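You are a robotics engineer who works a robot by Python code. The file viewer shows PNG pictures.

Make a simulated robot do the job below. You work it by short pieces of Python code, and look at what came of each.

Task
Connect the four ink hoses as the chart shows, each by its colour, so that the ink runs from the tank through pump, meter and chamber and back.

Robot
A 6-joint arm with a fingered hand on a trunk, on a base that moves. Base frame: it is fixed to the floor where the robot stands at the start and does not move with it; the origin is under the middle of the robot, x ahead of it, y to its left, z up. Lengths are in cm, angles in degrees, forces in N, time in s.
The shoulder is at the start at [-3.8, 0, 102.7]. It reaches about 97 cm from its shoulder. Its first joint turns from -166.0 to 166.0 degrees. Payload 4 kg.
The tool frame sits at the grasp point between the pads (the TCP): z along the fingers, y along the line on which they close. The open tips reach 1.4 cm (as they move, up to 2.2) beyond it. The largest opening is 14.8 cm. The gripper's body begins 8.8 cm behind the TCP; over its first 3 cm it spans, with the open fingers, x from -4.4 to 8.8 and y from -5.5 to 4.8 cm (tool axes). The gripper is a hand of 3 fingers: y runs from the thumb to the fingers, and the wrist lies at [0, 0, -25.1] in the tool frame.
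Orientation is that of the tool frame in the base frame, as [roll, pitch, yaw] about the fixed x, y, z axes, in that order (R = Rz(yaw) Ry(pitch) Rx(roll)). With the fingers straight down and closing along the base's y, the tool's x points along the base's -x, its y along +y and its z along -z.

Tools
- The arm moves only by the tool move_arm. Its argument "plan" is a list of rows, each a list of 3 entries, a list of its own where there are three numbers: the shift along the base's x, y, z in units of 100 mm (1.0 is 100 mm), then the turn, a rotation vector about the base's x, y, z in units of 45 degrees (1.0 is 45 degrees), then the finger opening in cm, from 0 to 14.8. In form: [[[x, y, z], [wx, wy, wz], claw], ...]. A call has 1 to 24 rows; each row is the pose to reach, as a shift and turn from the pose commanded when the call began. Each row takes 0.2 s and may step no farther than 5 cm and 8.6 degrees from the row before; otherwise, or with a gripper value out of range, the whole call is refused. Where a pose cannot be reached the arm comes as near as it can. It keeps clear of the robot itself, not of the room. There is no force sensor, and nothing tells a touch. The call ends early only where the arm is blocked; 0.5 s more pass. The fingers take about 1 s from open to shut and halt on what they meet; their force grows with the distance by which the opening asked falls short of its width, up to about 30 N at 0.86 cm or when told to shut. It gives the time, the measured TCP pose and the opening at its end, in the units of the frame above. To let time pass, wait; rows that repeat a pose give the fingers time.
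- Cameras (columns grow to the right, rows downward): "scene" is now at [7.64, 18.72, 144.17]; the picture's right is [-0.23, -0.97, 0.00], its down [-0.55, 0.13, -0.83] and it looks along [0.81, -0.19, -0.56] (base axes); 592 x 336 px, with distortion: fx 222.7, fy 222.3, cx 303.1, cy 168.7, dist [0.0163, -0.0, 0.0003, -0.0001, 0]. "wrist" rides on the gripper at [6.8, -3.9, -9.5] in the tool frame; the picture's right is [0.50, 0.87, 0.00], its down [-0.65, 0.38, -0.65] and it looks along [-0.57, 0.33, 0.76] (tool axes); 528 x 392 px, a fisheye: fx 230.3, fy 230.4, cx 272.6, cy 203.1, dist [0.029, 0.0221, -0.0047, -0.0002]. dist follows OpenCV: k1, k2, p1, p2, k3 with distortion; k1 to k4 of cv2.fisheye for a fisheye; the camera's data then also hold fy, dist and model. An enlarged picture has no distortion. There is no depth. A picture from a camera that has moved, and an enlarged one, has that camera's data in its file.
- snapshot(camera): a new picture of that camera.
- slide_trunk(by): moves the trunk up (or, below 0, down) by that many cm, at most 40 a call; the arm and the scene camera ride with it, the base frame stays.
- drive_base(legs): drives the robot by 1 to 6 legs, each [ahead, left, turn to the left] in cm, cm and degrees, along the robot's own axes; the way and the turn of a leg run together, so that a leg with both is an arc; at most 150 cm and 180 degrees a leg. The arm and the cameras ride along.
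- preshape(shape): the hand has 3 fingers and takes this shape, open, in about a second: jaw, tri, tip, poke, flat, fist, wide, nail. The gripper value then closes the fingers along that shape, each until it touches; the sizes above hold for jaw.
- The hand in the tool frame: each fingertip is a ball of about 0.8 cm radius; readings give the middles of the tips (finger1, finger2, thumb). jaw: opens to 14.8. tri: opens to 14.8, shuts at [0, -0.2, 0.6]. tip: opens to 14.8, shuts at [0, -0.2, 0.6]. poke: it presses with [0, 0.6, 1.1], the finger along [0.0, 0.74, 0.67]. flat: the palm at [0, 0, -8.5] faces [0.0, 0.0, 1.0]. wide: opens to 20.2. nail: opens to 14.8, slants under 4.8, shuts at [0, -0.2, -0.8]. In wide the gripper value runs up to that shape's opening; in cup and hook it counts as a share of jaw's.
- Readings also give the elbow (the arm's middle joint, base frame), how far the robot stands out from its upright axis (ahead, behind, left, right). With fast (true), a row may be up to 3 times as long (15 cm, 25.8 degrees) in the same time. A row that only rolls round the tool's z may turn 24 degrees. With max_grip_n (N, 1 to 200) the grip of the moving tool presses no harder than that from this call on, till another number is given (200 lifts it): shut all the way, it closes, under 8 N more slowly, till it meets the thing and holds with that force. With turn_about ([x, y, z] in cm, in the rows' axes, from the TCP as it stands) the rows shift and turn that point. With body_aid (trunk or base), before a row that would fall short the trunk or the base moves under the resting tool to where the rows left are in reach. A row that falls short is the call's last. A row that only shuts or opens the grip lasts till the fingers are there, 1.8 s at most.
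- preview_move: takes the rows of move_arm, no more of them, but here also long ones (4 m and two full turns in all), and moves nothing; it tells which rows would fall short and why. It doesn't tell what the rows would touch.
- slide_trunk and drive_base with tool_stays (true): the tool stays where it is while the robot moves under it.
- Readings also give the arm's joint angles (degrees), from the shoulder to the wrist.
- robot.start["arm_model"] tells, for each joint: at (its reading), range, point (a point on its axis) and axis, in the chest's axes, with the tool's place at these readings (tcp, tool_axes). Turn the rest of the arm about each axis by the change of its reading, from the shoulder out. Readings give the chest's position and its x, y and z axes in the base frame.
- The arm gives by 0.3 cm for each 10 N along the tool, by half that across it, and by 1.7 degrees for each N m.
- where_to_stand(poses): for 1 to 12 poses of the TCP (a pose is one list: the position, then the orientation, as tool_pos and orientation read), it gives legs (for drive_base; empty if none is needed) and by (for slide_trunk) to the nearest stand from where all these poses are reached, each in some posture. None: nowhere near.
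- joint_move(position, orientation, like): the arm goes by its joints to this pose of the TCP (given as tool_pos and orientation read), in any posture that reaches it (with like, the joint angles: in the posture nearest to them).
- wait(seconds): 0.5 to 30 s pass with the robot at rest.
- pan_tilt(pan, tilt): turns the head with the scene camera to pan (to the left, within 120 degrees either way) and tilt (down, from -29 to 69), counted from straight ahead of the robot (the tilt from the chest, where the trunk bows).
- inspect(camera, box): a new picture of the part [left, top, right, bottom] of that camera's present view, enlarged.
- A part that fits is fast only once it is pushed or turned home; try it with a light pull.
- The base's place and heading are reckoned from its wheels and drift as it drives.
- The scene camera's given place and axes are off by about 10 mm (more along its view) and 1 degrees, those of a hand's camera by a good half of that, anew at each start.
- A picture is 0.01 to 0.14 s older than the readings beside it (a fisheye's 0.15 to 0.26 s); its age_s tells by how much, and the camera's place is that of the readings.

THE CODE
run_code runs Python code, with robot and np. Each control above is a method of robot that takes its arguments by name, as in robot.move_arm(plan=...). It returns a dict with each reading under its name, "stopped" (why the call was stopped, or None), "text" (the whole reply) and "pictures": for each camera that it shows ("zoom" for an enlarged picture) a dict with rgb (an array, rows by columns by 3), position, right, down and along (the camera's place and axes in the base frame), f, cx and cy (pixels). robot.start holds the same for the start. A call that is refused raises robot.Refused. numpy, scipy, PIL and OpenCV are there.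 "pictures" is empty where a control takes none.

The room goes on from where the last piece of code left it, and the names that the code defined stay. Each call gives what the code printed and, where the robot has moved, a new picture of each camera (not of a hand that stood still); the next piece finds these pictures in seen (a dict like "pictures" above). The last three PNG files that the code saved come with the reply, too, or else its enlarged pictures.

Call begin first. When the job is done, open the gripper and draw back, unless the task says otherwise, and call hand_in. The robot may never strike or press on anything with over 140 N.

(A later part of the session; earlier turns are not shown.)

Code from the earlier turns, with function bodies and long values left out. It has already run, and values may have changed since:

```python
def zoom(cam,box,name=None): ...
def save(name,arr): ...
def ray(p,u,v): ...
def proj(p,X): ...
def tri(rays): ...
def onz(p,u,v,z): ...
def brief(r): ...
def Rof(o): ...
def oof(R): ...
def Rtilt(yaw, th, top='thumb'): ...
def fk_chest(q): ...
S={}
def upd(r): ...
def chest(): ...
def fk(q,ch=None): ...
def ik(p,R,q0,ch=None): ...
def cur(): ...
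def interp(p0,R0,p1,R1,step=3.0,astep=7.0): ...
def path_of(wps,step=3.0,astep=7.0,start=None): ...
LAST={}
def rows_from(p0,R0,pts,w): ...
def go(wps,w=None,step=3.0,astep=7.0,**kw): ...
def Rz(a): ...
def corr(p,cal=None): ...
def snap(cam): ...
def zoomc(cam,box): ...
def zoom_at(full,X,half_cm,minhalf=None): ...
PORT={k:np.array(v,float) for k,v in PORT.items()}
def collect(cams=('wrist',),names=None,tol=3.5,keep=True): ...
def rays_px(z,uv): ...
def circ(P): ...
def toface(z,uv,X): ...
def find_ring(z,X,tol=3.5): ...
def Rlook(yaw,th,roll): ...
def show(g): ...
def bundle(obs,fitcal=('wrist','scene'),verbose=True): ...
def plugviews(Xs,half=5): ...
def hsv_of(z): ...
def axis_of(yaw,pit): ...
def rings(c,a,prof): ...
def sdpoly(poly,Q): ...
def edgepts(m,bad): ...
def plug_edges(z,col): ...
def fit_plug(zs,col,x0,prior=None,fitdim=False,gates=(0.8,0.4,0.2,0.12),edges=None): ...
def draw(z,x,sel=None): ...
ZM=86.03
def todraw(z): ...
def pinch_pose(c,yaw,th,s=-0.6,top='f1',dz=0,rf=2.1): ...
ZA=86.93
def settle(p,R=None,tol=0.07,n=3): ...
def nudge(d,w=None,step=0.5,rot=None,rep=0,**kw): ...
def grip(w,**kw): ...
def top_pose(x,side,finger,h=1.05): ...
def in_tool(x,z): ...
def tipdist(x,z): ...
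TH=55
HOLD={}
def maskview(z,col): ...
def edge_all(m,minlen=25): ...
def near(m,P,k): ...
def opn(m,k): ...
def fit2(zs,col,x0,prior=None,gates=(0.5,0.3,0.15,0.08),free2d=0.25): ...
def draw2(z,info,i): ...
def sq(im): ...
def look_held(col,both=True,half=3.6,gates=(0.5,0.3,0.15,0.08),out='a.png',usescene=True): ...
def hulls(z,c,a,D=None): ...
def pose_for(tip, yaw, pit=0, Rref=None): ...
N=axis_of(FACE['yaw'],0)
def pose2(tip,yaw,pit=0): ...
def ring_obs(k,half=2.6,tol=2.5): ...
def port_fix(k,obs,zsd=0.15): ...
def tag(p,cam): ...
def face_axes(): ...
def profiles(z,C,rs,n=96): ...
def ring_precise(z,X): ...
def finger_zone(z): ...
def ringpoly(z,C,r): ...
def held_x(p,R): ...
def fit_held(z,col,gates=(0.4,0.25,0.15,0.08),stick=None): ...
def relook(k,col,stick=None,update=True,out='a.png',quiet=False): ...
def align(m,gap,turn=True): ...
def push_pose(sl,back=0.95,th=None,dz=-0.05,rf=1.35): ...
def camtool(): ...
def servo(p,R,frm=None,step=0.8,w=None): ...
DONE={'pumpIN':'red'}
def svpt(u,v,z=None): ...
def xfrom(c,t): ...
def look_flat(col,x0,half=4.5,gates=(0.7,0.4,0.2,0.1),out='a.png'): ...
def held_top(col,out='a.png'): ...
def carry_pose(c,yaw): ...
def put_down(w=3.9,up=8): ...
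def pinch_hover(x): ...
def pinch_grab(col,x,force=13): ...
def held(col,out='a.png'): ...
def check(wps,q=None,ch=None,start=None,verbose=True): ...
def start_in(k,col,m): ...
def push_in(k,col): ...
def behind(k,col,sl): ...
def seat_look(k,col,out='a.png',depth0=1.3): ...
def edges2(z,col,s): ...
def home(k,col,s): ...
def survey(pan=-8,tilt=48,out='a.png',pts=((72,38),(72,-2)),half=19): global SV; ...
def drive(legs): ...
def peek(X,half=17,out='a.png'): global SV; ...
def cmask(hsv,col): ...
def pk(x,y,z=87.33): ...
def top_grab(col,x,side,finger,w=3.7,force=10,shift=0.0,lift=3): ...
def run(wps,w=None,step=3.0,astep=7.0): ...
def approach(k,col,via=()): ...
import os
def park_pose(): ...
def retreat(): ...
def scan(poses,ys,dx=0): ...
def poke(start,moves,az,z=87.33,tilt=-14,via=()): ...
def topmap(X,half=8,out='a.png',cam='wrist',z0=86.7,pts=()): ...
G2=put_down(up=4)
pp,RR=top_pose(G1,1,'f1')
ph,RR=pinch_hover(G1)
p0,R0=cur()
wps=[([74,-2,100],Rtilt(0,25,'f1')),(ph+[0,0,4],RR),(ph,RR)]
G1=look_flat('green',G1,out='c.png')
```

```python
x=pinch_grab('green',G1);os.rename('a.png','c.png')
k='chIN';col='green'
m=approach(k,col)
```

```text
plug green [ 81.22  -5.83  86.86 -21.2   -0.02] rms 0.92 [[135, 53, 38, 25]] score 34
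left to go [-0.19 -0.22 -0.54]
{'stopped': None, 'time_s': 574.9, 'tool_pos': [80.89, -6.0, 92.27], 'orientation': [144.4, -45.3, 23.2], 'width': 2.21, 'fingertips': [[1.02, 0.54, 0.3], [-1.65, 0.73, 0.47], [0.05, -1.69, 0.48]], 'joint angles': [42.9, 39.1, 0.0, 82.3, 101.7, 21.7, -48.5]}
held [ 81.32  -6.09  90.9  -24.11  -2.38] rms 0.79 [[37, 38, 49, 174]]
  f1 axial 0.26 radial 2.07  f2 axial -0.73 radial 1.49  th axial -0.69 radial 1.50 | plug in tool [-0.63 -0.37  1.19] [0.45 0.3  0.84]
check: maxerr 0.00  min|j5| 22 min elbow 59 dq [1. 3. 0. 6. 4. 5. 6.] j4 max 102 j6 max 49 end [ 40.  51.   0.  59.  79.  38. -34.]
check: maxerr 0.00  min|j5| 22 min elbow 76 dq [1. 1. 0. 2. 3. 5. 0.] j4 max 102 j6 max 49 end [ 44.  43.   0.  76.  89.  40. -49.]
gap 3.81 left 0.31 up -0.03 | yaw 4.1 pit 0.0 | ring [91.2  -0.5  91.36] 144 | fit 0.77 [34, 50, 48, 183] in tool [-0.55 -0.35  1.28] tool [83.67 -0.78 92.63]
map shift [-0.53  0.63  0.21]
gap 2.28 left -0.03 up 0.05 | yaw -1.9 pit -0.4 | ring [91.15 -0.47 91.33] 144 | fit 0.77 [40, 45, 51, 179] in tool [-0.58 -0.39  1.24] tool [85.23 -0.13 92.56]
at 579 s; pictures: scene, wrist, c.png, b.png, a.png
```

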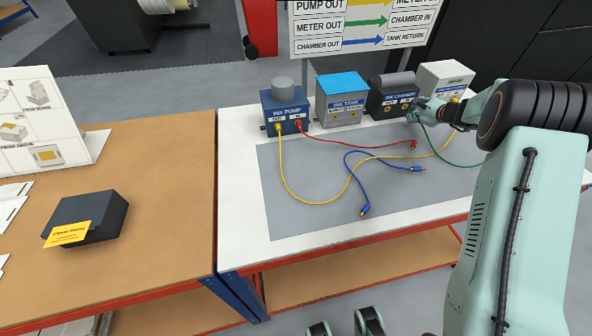

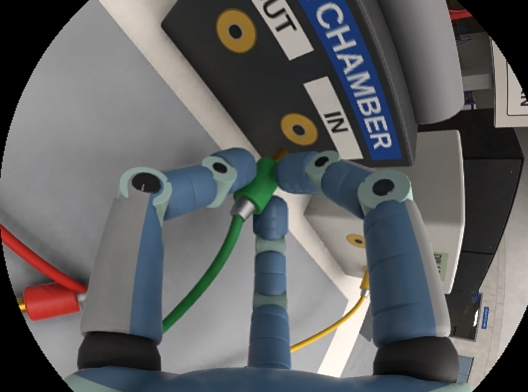

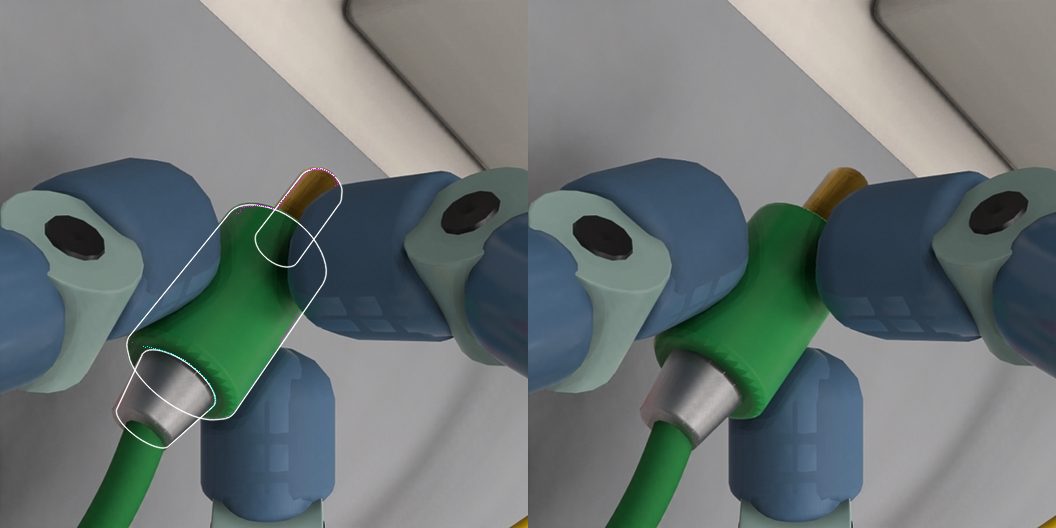

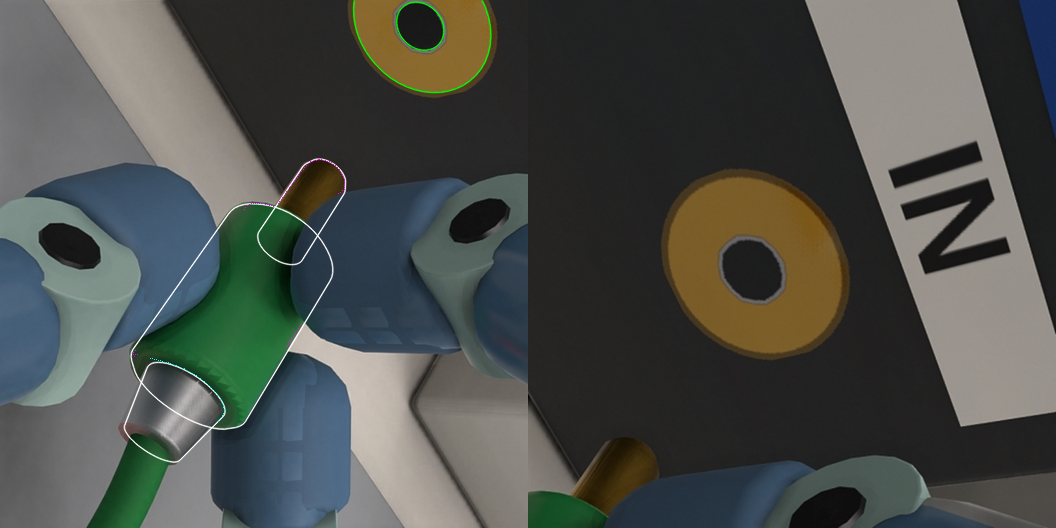

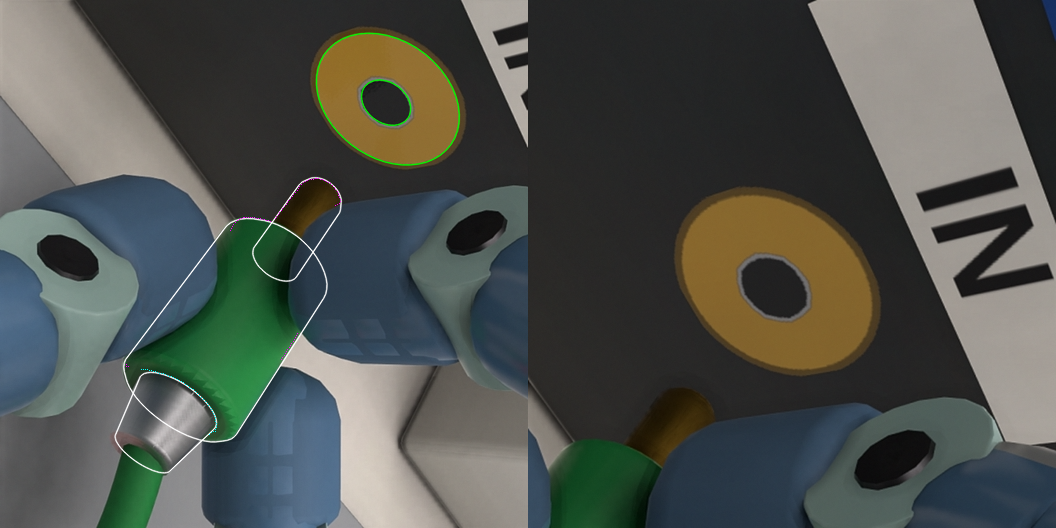

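```python
m=start_in(k,col,m)
for n_ in('b.png','c.png'): os.remove(n_)
```

```text
gap 0.98 left 0.04 up -0.05 | yaw 0.6 pit 0.8 | ring [91.35 -0.37 91.34] 99 | fit 0.95 [50, 18, 51, 181] in tool [-0.55 -0.37  1.24] tool [86.69 -0.29 92.56]
gap 0.37 left -0.03 up 0.07 | yaw 1.0 pit 1.0 | ring [91.09 -0.52 91.33] 86 | fit 0.86 [55, 0, 54, 186] in tool [-0.55 -0.37  1.24] tool [87.04 -0.43 92.43]
gap -0.45 left 0.01 up 0.00 | yaw 1.9 pit -0.8 | ring [91.25 -0.56 91.31] 74 | fit 0.83 [63, 0, 56, 184] in tool [-0.58 -0.38  1.28] tool [88.   -0.59 92.61]
{'stopped': None, 'time_s': 583.6, 'tool_pos': [87.95, -0.62, 92.73], 'orientation': [141.6, -47.0, 45.0], 'width': 2.15, 'fingertips': [[1.02, 0.54, 0.3], [-1.52, 0.92, 0.47], [0.05, -1.69, 0.48]], 'joint angles': [40.7, 46.3, 0.0, 68.0, 86.1, 36.0, -41.5]}
at 584 s; pictures: scene, wrist, a.png
```

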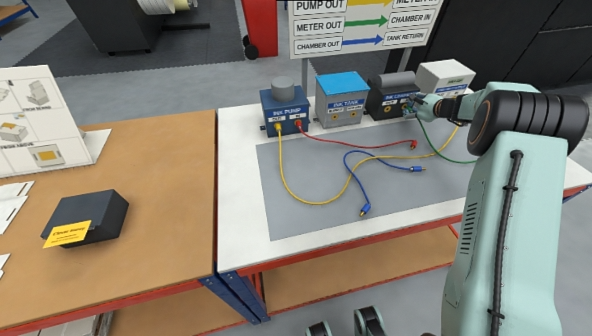

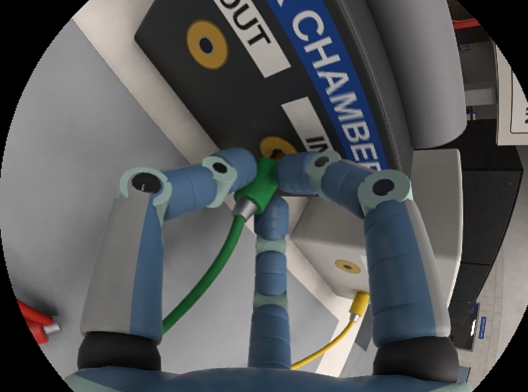

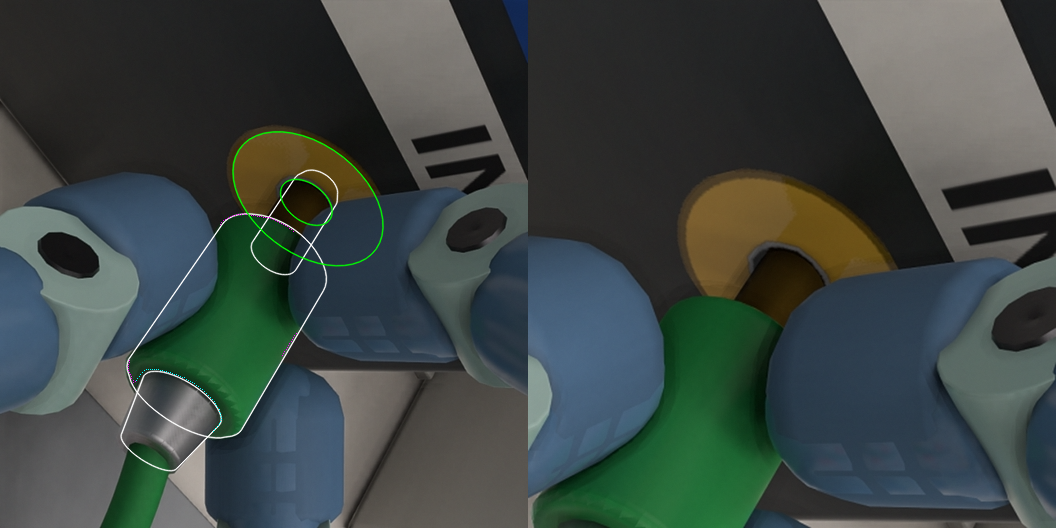

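```python
sl=push_in(k,col);s=behind(k,col,sl);sl=home(k,col,s)
os.remove('c.png');os.remove('b.png')
```

```text
gap -0.73 left 0.07 up 0.01 | yaw 2.9 pit -1.5 | ring [91.21 -0.42 91.41] 75 | fit 0.92 [45, 0, 54, 202] in tool [-0.69 -0.39  1.16] tool [88.39 -0.52 92.77]
gap -1.14 left 0.11 up -0.03 | yaw 2.1 pit 0.8 | ring [91.22 -0.49 91.33] 52 | fit 0.99 [40, 0, 52, 190] in tool [-0.83 -0.43  1.04] tool [88.99 -0.58 92.67]
chIN depth 1.03 yaw 1.6 pit 0.5 ring [91.15 -0.35 91.19] 81 fit 0.69 [237, 0, 62, 1]
chIN depth 1.06 yaw 1.3 pit 0.4 ring [91.05 -0.41 91.38] 70 fit 0.78 [178, 0, 65, 66]
rest [0.06 0.14 0.07]
chIN depth 1.01 yaw 0.3 pit 1.1 ring [91.09 -0.3  91.38] 77 fit 0.49 [130, 0, 47, 72]
  f1 axial -1.15 radial 1.83  f2 axial -2.33 radial 1.25  th axial -2.39 radial 1.04 | plug in tool [0.63 0.22 2.52] [0.51 0.29 0.81]
chIN depth 1.23 yaw -1.0 pit 0.3 ring [91.13 -0.42 91.36] 63 fit 0.39 [100, 0, 32, 104]
  cmd 1.2 moved [ 0.75 -0.06  0.06] 1.14
chIN depth 1.62 yaw -0.3 pit -0.0 ring [91.18 -0.43 91.38] 58 fit 0.37 [99, 0, 33, 106]
  cmd 1.7 moved [ 1.24 -0.21 -0.04] 1.25
chIN depth 1.66 yaw 0.5 pit 0.5 ring [91.18 -0.37 91.41] 77 fit 0.61 [235, 0, 65, 0]
at 603 s; pictures: scene, wrist, a.png
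```

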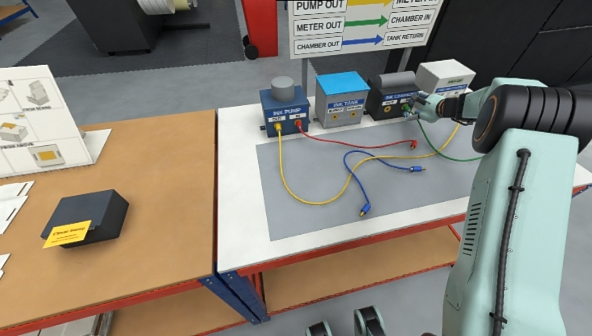

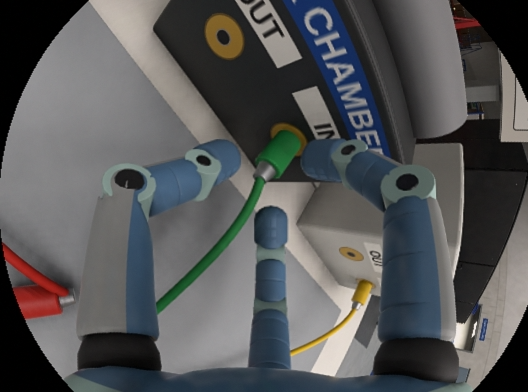

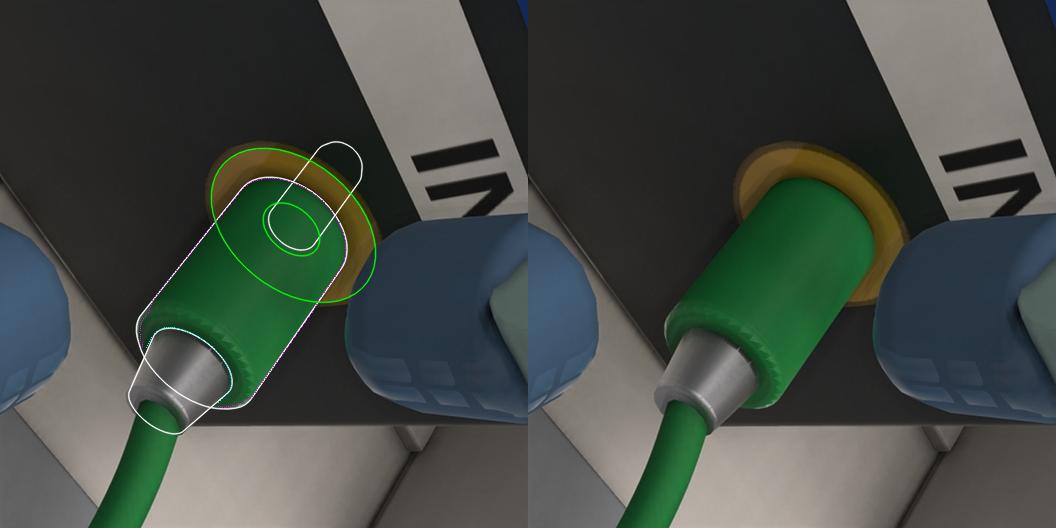

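```python
DONE['chIN']='green'
def top_grab(col,x,side,finger,w=3.7,force=10,shift=0.0,lift=3):
    pp,RR=top_pose(x,side,finger,h=0.95);pp=pp+shift*axis_of(x[3],0)
    servo(pp+[0,0,2.2],RR,frm=LAST['flat']['tool'],step=1.2,w=w)
    nudge([0,0,-2.2],step=0.7,rep=1);at=(camtool()[0]+cur()[0])/2;print('target',pp,'at',at)
    if at[2]>pp[2]+0.38:
        nudge([0,0,4],step=1.0);raise RuntimeError('a finger stands on something')
    grip(0,max_grip_n=force);p,R=camtool();HOLD['c']=R.T@(x[:3]-p);HOLD['a']=R.T@axis_of(x[3],0)
    nudge([0,0,lift],step=0.8,rep=1);upd(robot.wait(seconds=0.5));print(S['width'],S['fingertips'])
    return held_top(col)
retreat();drive([[0,-30,0.6]])
f=survey(pan=-18,tilt=50,pts=((70,24),(72,-12)),half=17,out='c.png')
```

```text
check: maxerr 0.00  min|j5| 36 min elbow 59 dq [ 1.  4.  0.  5. 14.  8. 14.] j4 max 82 j6 max 43 end [37.  4.  0. 81.  9. 76. 43.]
base [22.14, 12.41, 0.5] None [62.94, -13.2, 114.89] 3.84
at 611 s; pictures: scene, wrist, c.png
```

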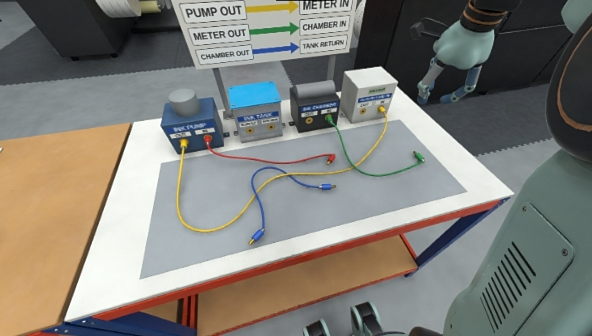

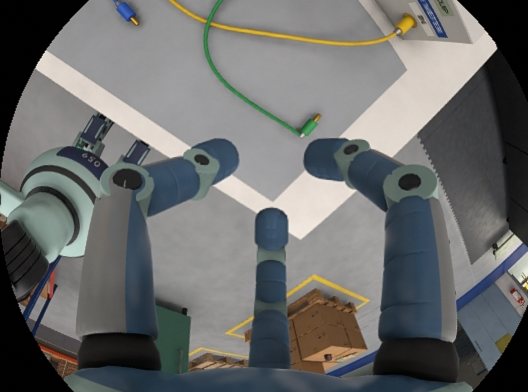

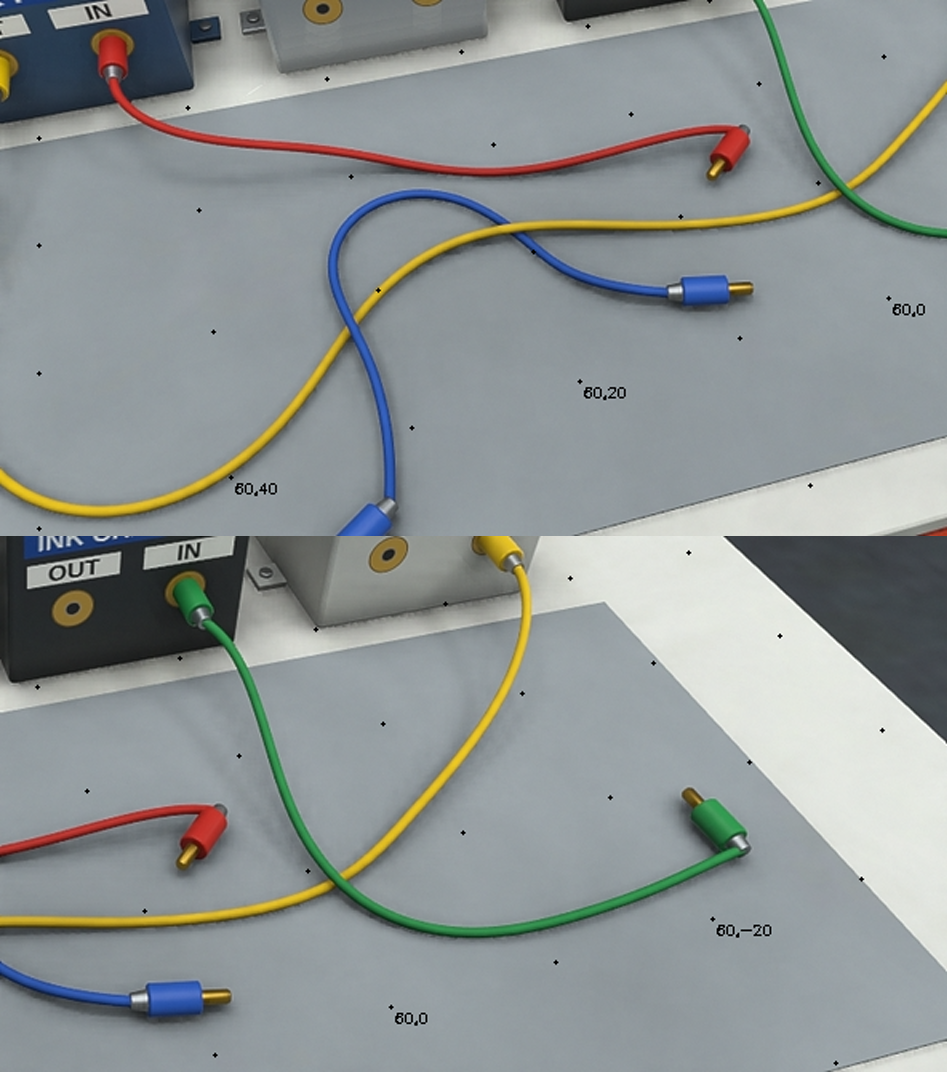

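```python
G2=xfrom((714,820),(687,791));print(G2)
pp,RR=top_pose(G2,1,'f1')
run([(pp+[0,0,12],RR),(pp+[0,0,5],RR)],w=3.9);upd(robot.wait(seconds=0.5));G2=look_flat('green',G2,out='b.png')
x=top_grab('green',G2,1,'f1')
run([carry_pose([72,-17,91],10),carry_pose([76,-11,91],5),carry_pose([81,-10.5,89.5],2)],step=1.5,astep=6)
G2=put_down(up=4);upd(robot.wait(seconds=0.5));G2=look_flat('green',G2,out='b.png');topmap(G2-[2,0,0,0,0],out='c.png');os.remove('b.png')
```

```text
[ 66.21 -24.42  86.93   0.96   0.  ]
check: maxerr 0.00  min|j5| 66 min elbow 66 dq [1. 2. 0. 3. 1. 3. 8.] j4 max 11 j6 max 73 end [ 40.  33.   0.  73.   8.  66. -73.]
plug green [ 65.87 -24.55  86.83   1.95   0.1 ] rms 0.85 [[164, 61, 37, 0]] score 36
target [ 65.89 -25.    87.56] at [ 65.69 -25.01  87.7 ]
1.71 [[1.88, 1.15, 0.64], [-1.33, 0.47, 0.33], [-0.01, -1.08, 0.56]]
held [ 66.57 -24.4   89.37   4.51  -5.41] rms 1.15 [[60, 42, 50, 88]]
  f1 axial -0.70 radial 1.62  f2 axial 0.16 radial 1.70  th axial -1.80 radial 1.14 | plug in tool [0.15 1.   0.98] [-0.46  0.88  0.09]
check: maxerr 0.00  min|j5| 63 min elbow 54 dq [2. 5. 0. 8. 0. 3. 4.] j4 max 8 j6 max 76 end [ 22.  43.   0.  54.   4.  73. -52.]
plug green [ 81.44 -11.96  86.84   5.67  -0.15] rms 0.80 [[146, 51, 37, 0]] score 36
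at 630 s; pictures: scene, wrist, a.png, c.png
```

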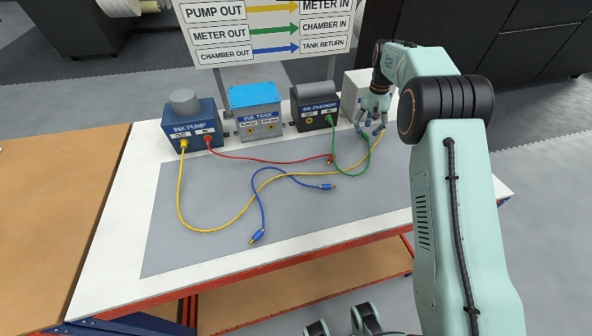

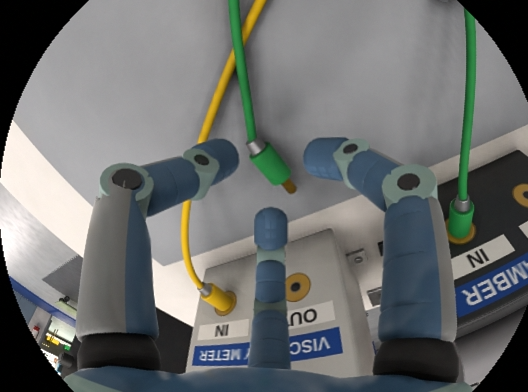

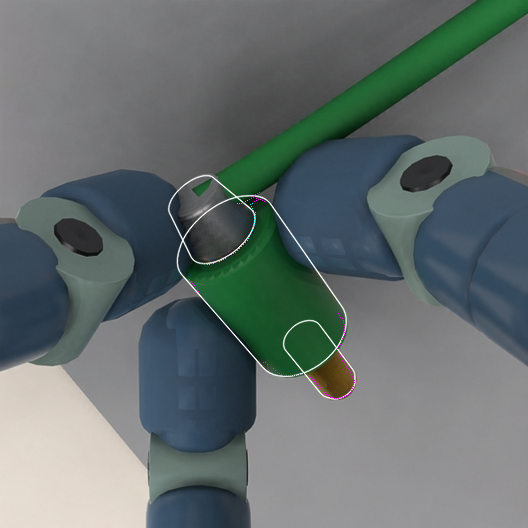

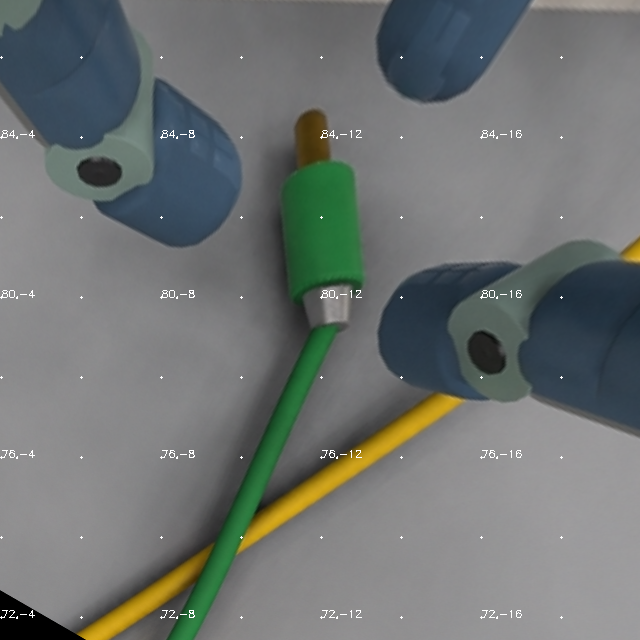

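```python
ph,RR=pinch_hover(G2);p0,R0=cur()
run([(p0+[-5,0,7],R0),([76,-12,99],Rtilt(10,25,'f1')),(ph+[0,0,3],RR),(ph,RR)],w=3.6);upd(robot.wait(seconds=0.5));G2=look_flat('green',G2,out='c.png')
x=pinch_grab('green',G2);os.rename('a.png','c.png')
k='mOUT';col='green';PORT[k]=PORT[k]+[-0.3,0.4,0.2]
m=approach(k,col);os.remove('b.png')
```

```text
check: maxerr 0.00  min|j5| 33 min elbow 53 dq [ 1.  4.  0.  5. 18.  7. 18.] j4 max 111 j6 max 76 end [ 35.  27.   0. 109. 111.  38. -76.]
plug green [ 81.68 -11.83  86.87   5.04   0.14] rms 0.81 [[125, 45, 26, 23]] score 33
plug green [ 81.63 -11.96  86.88   5.87  -0.1 ] rms 0.65 [[123, 52, 38, 35]] score 34
left to go [ 0.16 -0.39 -0.51]
{'stopped': None, 'time_s': 644.1, 'tool_pos': [81.16, -12.05, 92.1], 'orientation': [144.8, -45.3, 49.9], 'width': 2.01, 'fingertips': [[0.7, 0.41, 0.21], [-1.23, 0.97, 0.34], [0.03, -1.56, 0.48]], 'joint angles': [32.9, 27.1, 0.0, 104.5, 107.8, 35.0, -69.2]}
held [ 81.78 -12.06  90.74   8.24  -7.79] rms 0.71 [[34, 52, 52, 219]]
  f1 axial -0.18 radial 1.68  f2 axial -0.79 radial 1.44  th axial -0.59 radial 1.44 | plug in tool [-0.53 -0.27  1.15] [0.43 0.18 0.89]
check: maxerr 0.00  min|j5| 29 min elbow 93 dq [ 1.  2.  0.  5. 13.  2.  9.] j4 max 134 j6 max 87 end [ 28.  35.   0.  93. 131.  29. -80.]
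check: maxerr 0.00  min|j5| 35 min elbow 104 dq [ 1.  1.  0.  1. 13.  1.  9.] j4 max 134 j6 max 87 end [ 31.  28.   0. 107. 134.  36. -87.]
gap 4.31 left 0.28 up -0.14 | yaw 0.1 pit -0.3 | ring [ 90.62 -14.8   91.46] 144 | fit 0.72 [28, 53, 54, 174] in tool [-0.53 -0.28  1.14] tool [ 82.58 -14.7   92.68]
map shift [-0.23  0.32  0.11]
gap 2.15 left 0.10 up -0.14 | yaw 0.2 pit -0.3 | ring [ 90.79 -14.79  91.43] 144 | fit 0.73 [35, 54, 55, 171] in tool [-0.53 -0.28  1.16] tool [ 84.9  -14.6   92.65]
at 648 s; pictures: scene, wrist, c.png, a.png
```

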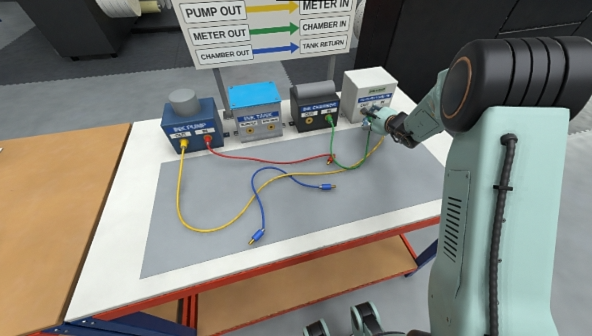

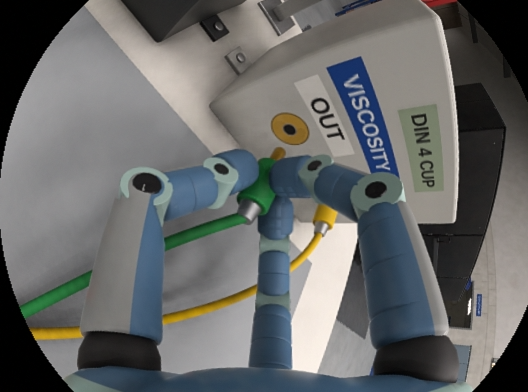

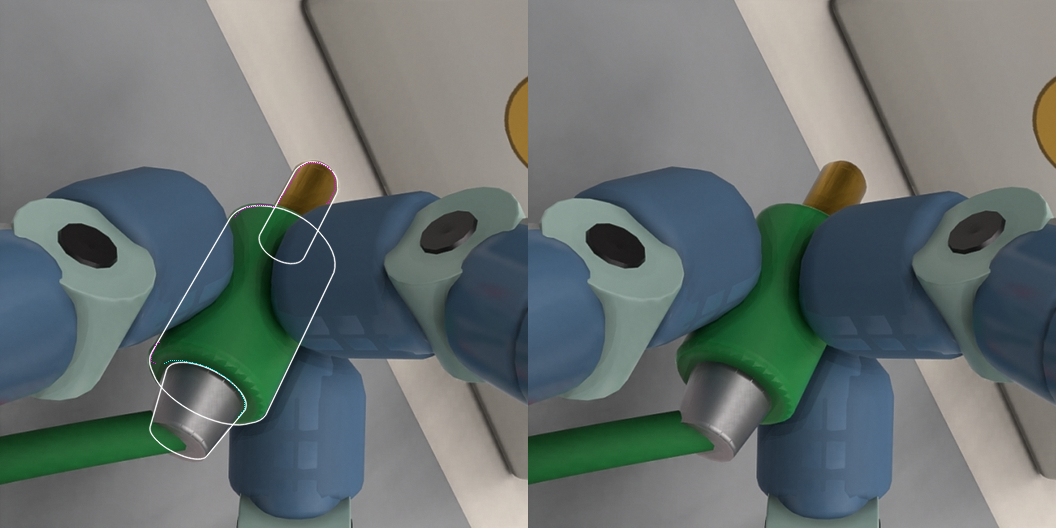

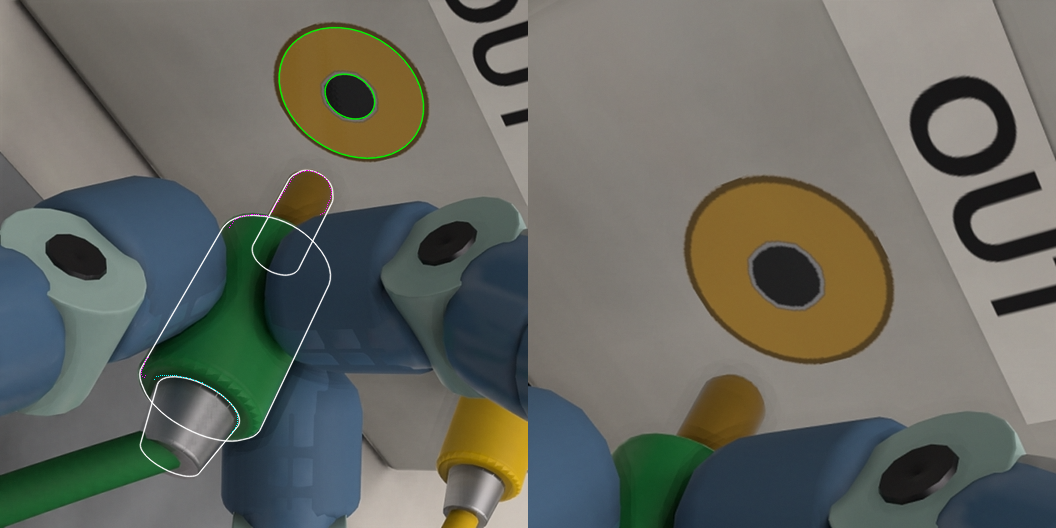

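```python
m=start_in(k,col,m)
for n_ in('b.png','c.png'): os.remove(n_)
```

```text
gap 0.91 left 0.02 up -0.08 | yaw 1.0 pit -0.3 | ring [ 90.64 -14.61  91.45] 127 | fit 0.77 [37, 12, 55, 181] in tool [-0.51 -0.26  1.18] tool [ 85.97 -14.43  92.6 ]
gap 0.31 left -0.00 up 0.14 | yaw 0.5 pit -0.0 | ring [ 90.64 -14.64  91.38] 94 | fit 0.74 [41, 3, 57, 194] in tool [-0.51 -0.28  1.18] tool [ 86.58 -14.44  92.29]
gap 0.30 left -0.01 up -0.00 | yaw 0.6 pit 0.0 | ring [ 90.63 -14.6   91.36] 95 | fit 0.78 [44, 1, 55, 175] in tool [-0.51 -0.28  1.18] tool [ 86.57 -14.4   92.42]
gap -0.36 left 0.02 up 0.03 | yaw -0.4 pit 0.7 | ring [ 90.5  -14.64  91.47] 80 | fit 0.71 [54, 0, 56, 177] in tool [-0.54 -0.28  1.19] tool [ 87.1  -14.43  92.49]
{'stopped': None, 'time_s': 653.3, 'tool_pos': [87.35, -14.44, 92.45], 'orientation': [136.1, -50.0, 46.0], 'width': 2.04, 'fingertips': [[0.7, 0.41, 0.21], [-1.25, 1.03, 0.34], [0.03, -1.56, 0.48]], 'joint angles': [28.6, 32.7, 0.0, 97.8, 133.4, 30.8, -83.8]}
at 653 s; pictures: scene, wrist, a.png
```

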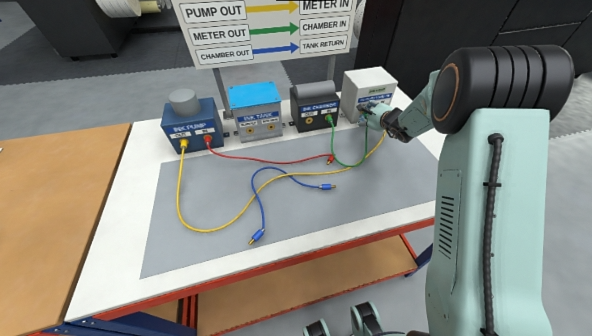

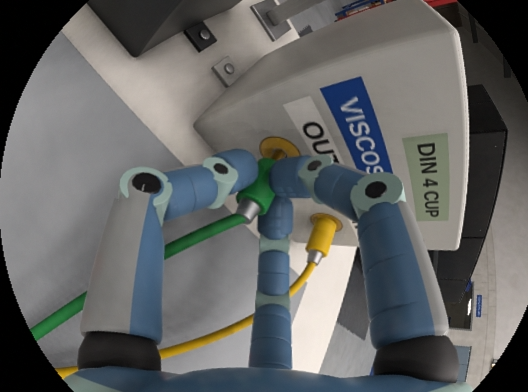

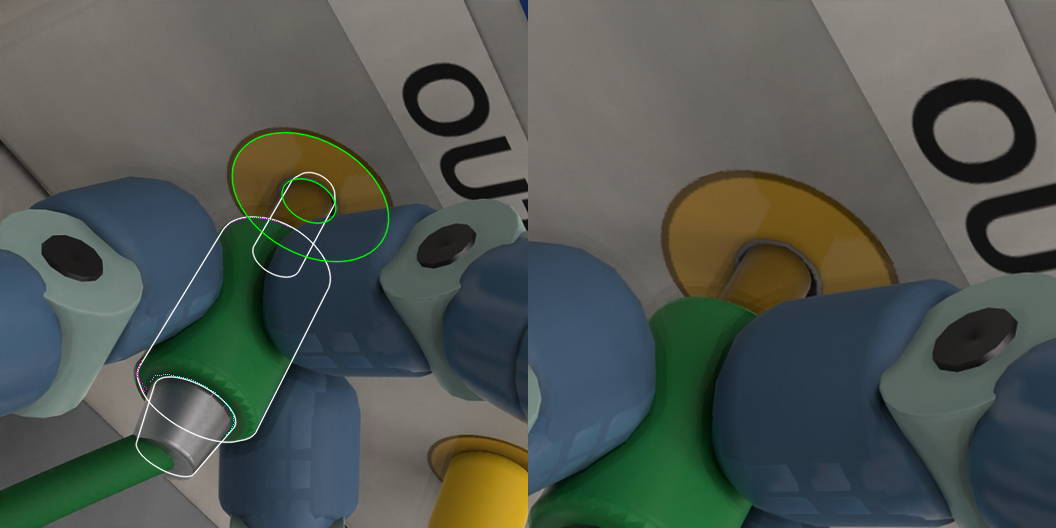

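```python
sl=push_in(k,col);s=behind(k,col,sl)
os.remove('b.png')
```

```text
gap -0.68 left 0.07 up -0.03 | yaw -1.4 pit -1.1 | ring [ 90.76 -14.65  91.36] 70 | fit 0.73 [53, 0, 59, 191] in tool [-0.59 -0.34  1.08] tool [ 87.82 -14.49  92.55]
gap -1.14 left 0.14 up -0.10 | yaw -0.1 pit 1.3 | ring [ 90.69 -14.59  91.48] 45 | fit 1.08 [63, 0, 55, 194] in tool [-0.72 -0.36  0.99] tool [ 88.34 -14.55  92.67]
mOUT depth 1.12 yaw 1.5 pit 2.1 ring [ 90.53 -14.74  91.43] 85 fit 0.94 [251, 0, 65, 0]
mOUT depth 1.12 yaw -0.2 pit 3.7 ring [ 90.53 -14.59  91.39] 66 fit 0.96 [191, 0, 61, 52]
rest [ 0.01  0.15 -0.15]
mOUT depth 0.96 yaw -0.5 pit 2.7 ring [ 90.7  -14.6   91.39] 76 fit 0.58 [111, 0, 37, 105]
  f1 axial -1.06 radial 1.64  f2 axial -2.31 radial 1.26  th axial -2.28 radial 0.95 | plug in tool [0.7  0.29 2.35] [0.52 0.3  0.8 ]
at 665 s; pictures: scene, wrist, c.png, a.png
```

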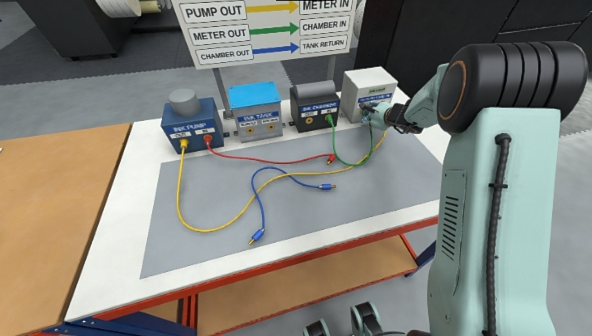

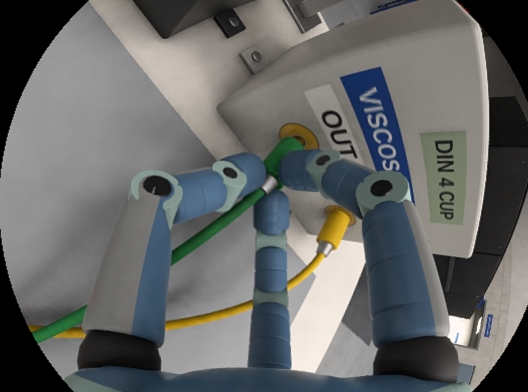

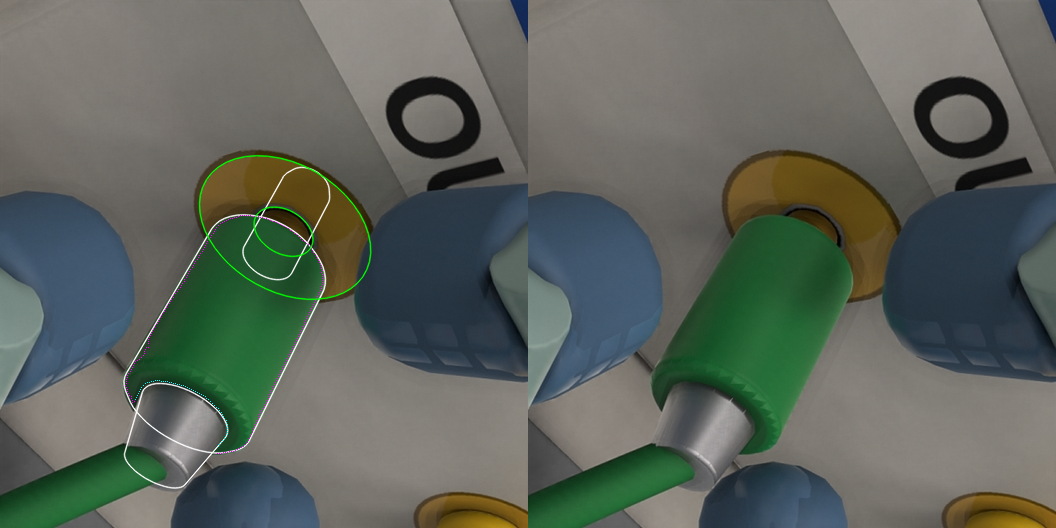

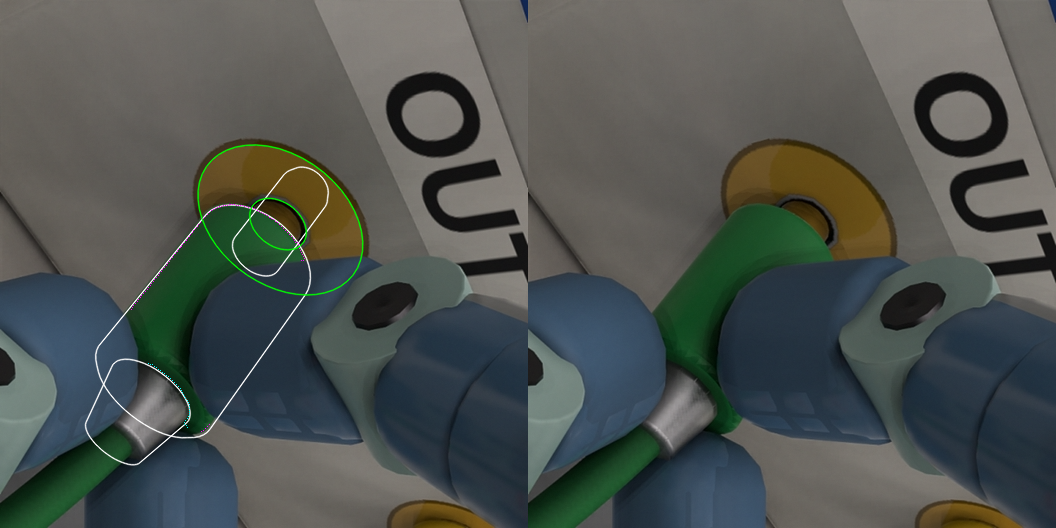

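```python
sl=home(k,col,s);os.remove('b.png')
if sl['dep']>1.52:
    DONE[k]=col;retreat();drive([[0,18,0]]);f=survey(pan=-15,tilt=50,pts=((70,30),(74,2)),half=17,out='c.png')
```

```text
mOUT depth 0.97 yaw -1.5 pit 3.0 ring [ 90.55 -14.69  91.44] 74 fit 0.54 [95, 0, 23, 119]
  cmd 1.2 moved [ 0.31 -0.13  0.14] 1.58
mOUT depth 1.21 yaw -1.1 pit 2.2 ring [ 90.5  -14.6   91.52] 70 fit 0.48 [94, 0, 23, 120]
  cmd 1.7 moved [ 0.56 -0.08  0.33] 1.62
mOUT depth 1.57 yaw -1.4 pit 2.4 ring [ 90.56 -14.66  91.48] 64 fit 0.60 [92, 0, 22, 117]
  cmd 2.0 moved [ 0.98 -0.18  0.3 ] 1.62
mOUT depth 1.68 yaw 1.1 pit 3.6 ring [ 90.75 -14.69  91.46] 66 fit 0.90 [219, 0, 60, 15]
check: maxerr 0.00  min|j5| 26 min elbow 82 dq [ 1.  4.  0.  4. 23.  9. 23.] j4 max 109 j6 max 62 end [37.  4.  0. 82.  9. 76. 43.]
base [21.38, 29.1, 1.0] None [61.71, 4.44, 114.82] 3.94
at 682 s; pictures: scene, wrist, a.png, c.png
```

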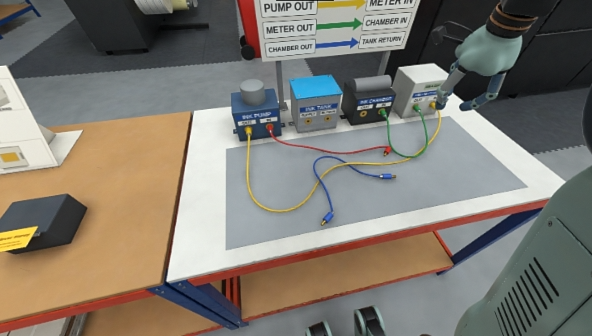

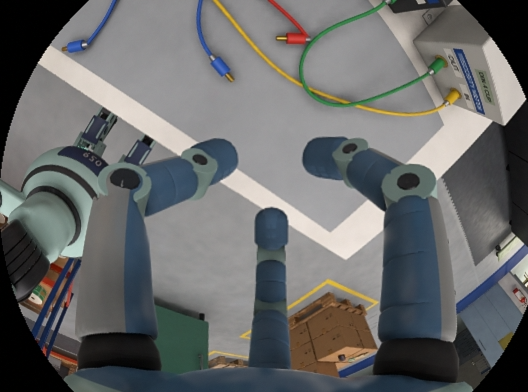

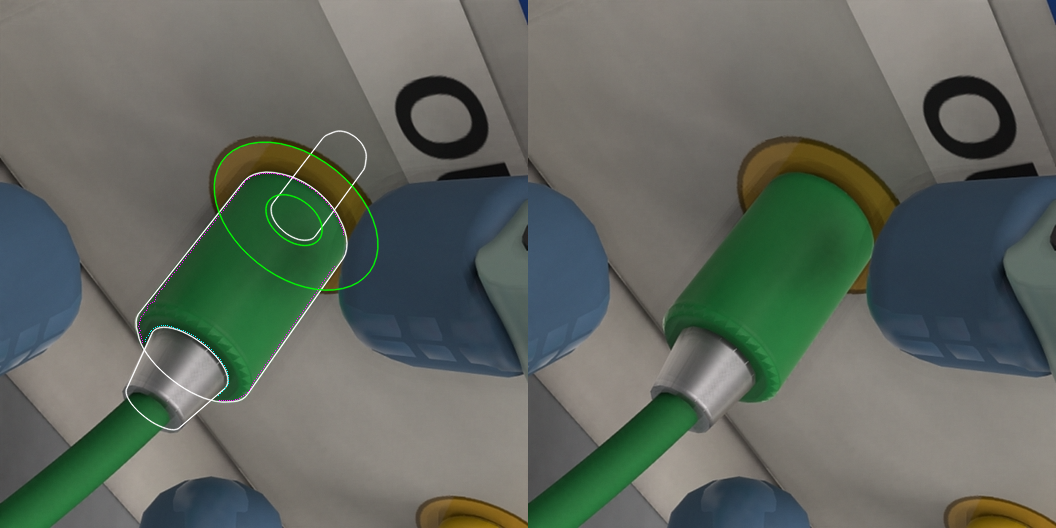

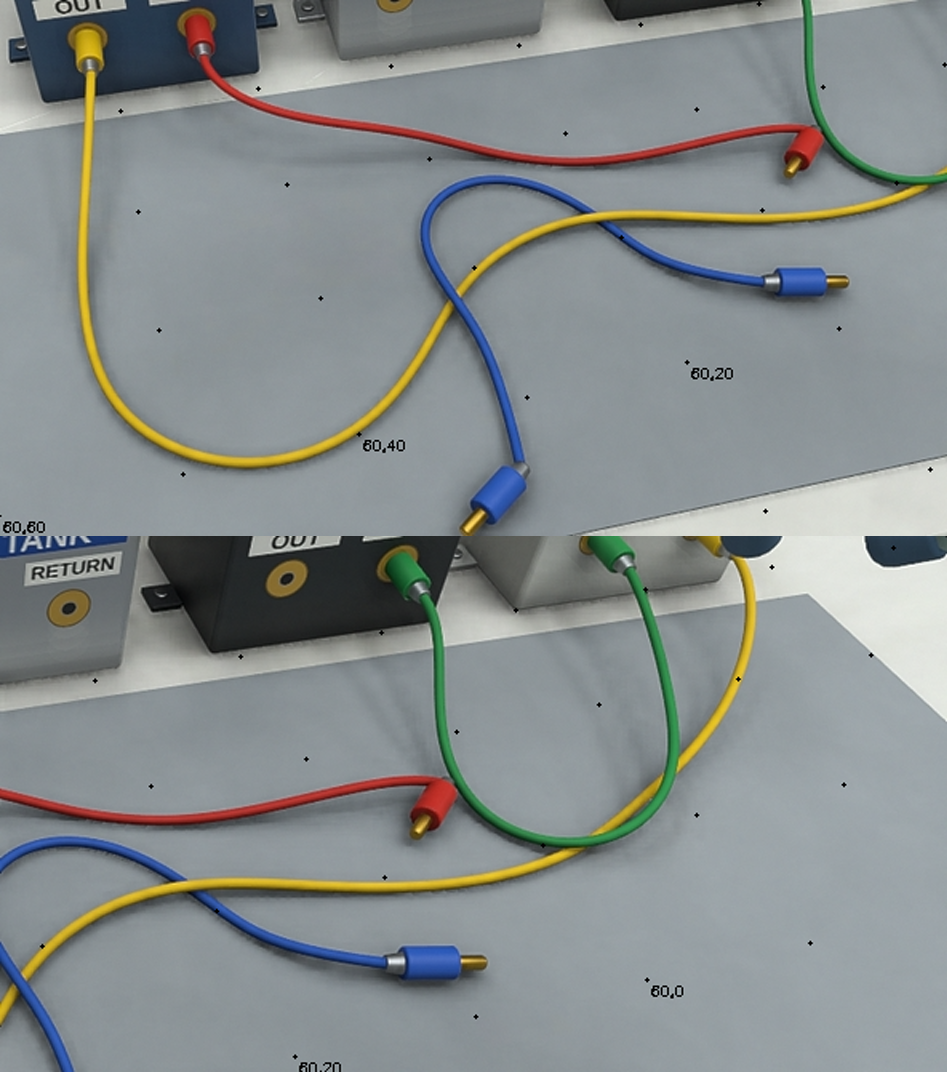

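```python
R2=xfrom((433,801),(415,835));print(R2)
run([([73,5,106],Rtilt(-30,0,'f1')),([75,4,97],Rtilt(-30,0,'f1'))],w=8);upd(robot.wait(seconds=0.5))
R2=look_flat('red',R2,out='b.png');topmap(R2)
```

```text
[ 74.45   4.72  86.93 133.74   0.  ]
check: maxerr 0.00  min|j5| 75 min elbow 58 dq [3. 6. 0. 7. 1. 3. 5.] j4 max 10 j6 max 63 end [27. 33.  0. 63.  5. 75. 63.]
plug red [ 74.28   4.82  86.9  131.85  -0.32] rms 0.69 [[158, 83, 21, 0]] score 35
at 685 s; pictures: scene, wrist, b.png, a.png
```

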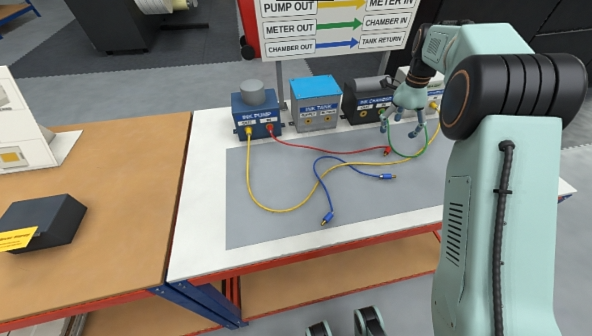

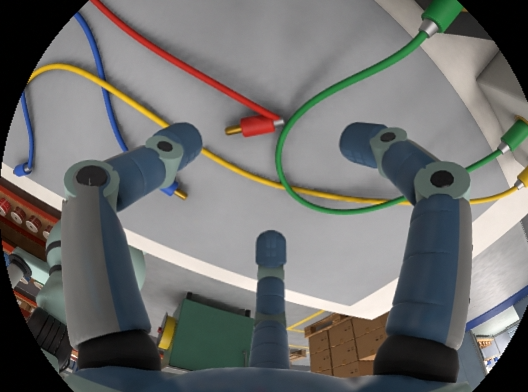

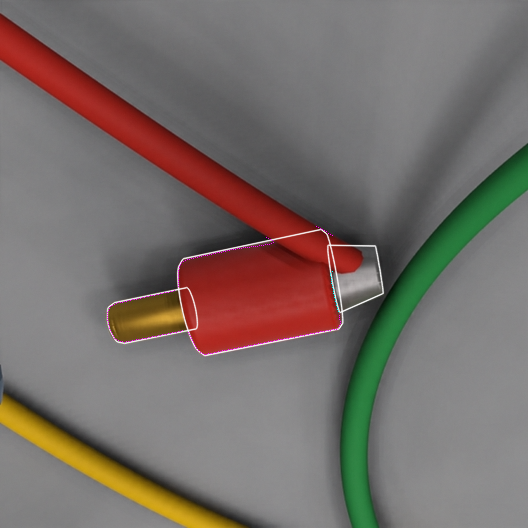

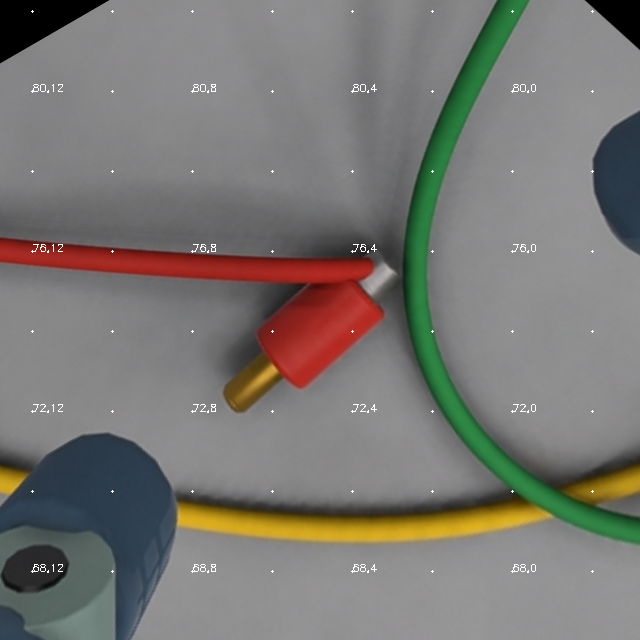

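```python
RR=Rtilt(177,0,'f1');P=np.array([75.85,10.5,ZM+0.95+0.58])-0.2*axis_of(177,0)
run([([75,8,98],Rtilt(80,0,'f1')),(P+[0,0,5],RR)],w=3.2);upd(robot.wait(seconds=0.5))
servo(P,RR,step=1.0);upd(robot.wait(seconds=0.5));print(camtool()[0],P)
z=zoom_at(snap('wrist'),P-[0,0,0.6],5);save('b.png',z['rgb'])
grip(0,max_grip_n=10);nudge([0,0,3],step=0.8,rep=1);upd(robot.wait(seconds=0.5));brief(S)
z=zoom_at(snap('wrist'),cur()[0]-[0,0,0.6],6);save('a.png',np.hstack([z['rgb'],sq(zoom_at(snap('scene'),P+[0,-3,1],9)['rgb'])]))
```

```text
check: maxerr 0.00  min|j5| 67 min elbow 62 dq [0. 1. 0. 1. 0. 1. 7.] j4 max 5 j6 max 138 end [  20.   32.    0.   71.    4.   67. -138.]
[76.07 10.49 87.77] [76.05 10.49 87.56]
{'stopped': None, 'time_s': 698.7, 'tool_pos': [76.0, 10.43, 90.64], 'orientation': [179.8, 0.2, -153.1], 'width': 0.0, 'fingertips': [[0.64, 0.45, 0.7], [-0.66, 0.3, 0.72], [0.02, -0.52, 0.66]], 'joint angles': [20.4, 33.7, 0.0, 71.9, 4.5, 64.6, -138.1]}
at 699 s; pictures: scene, wrist, b.png, a.png
```

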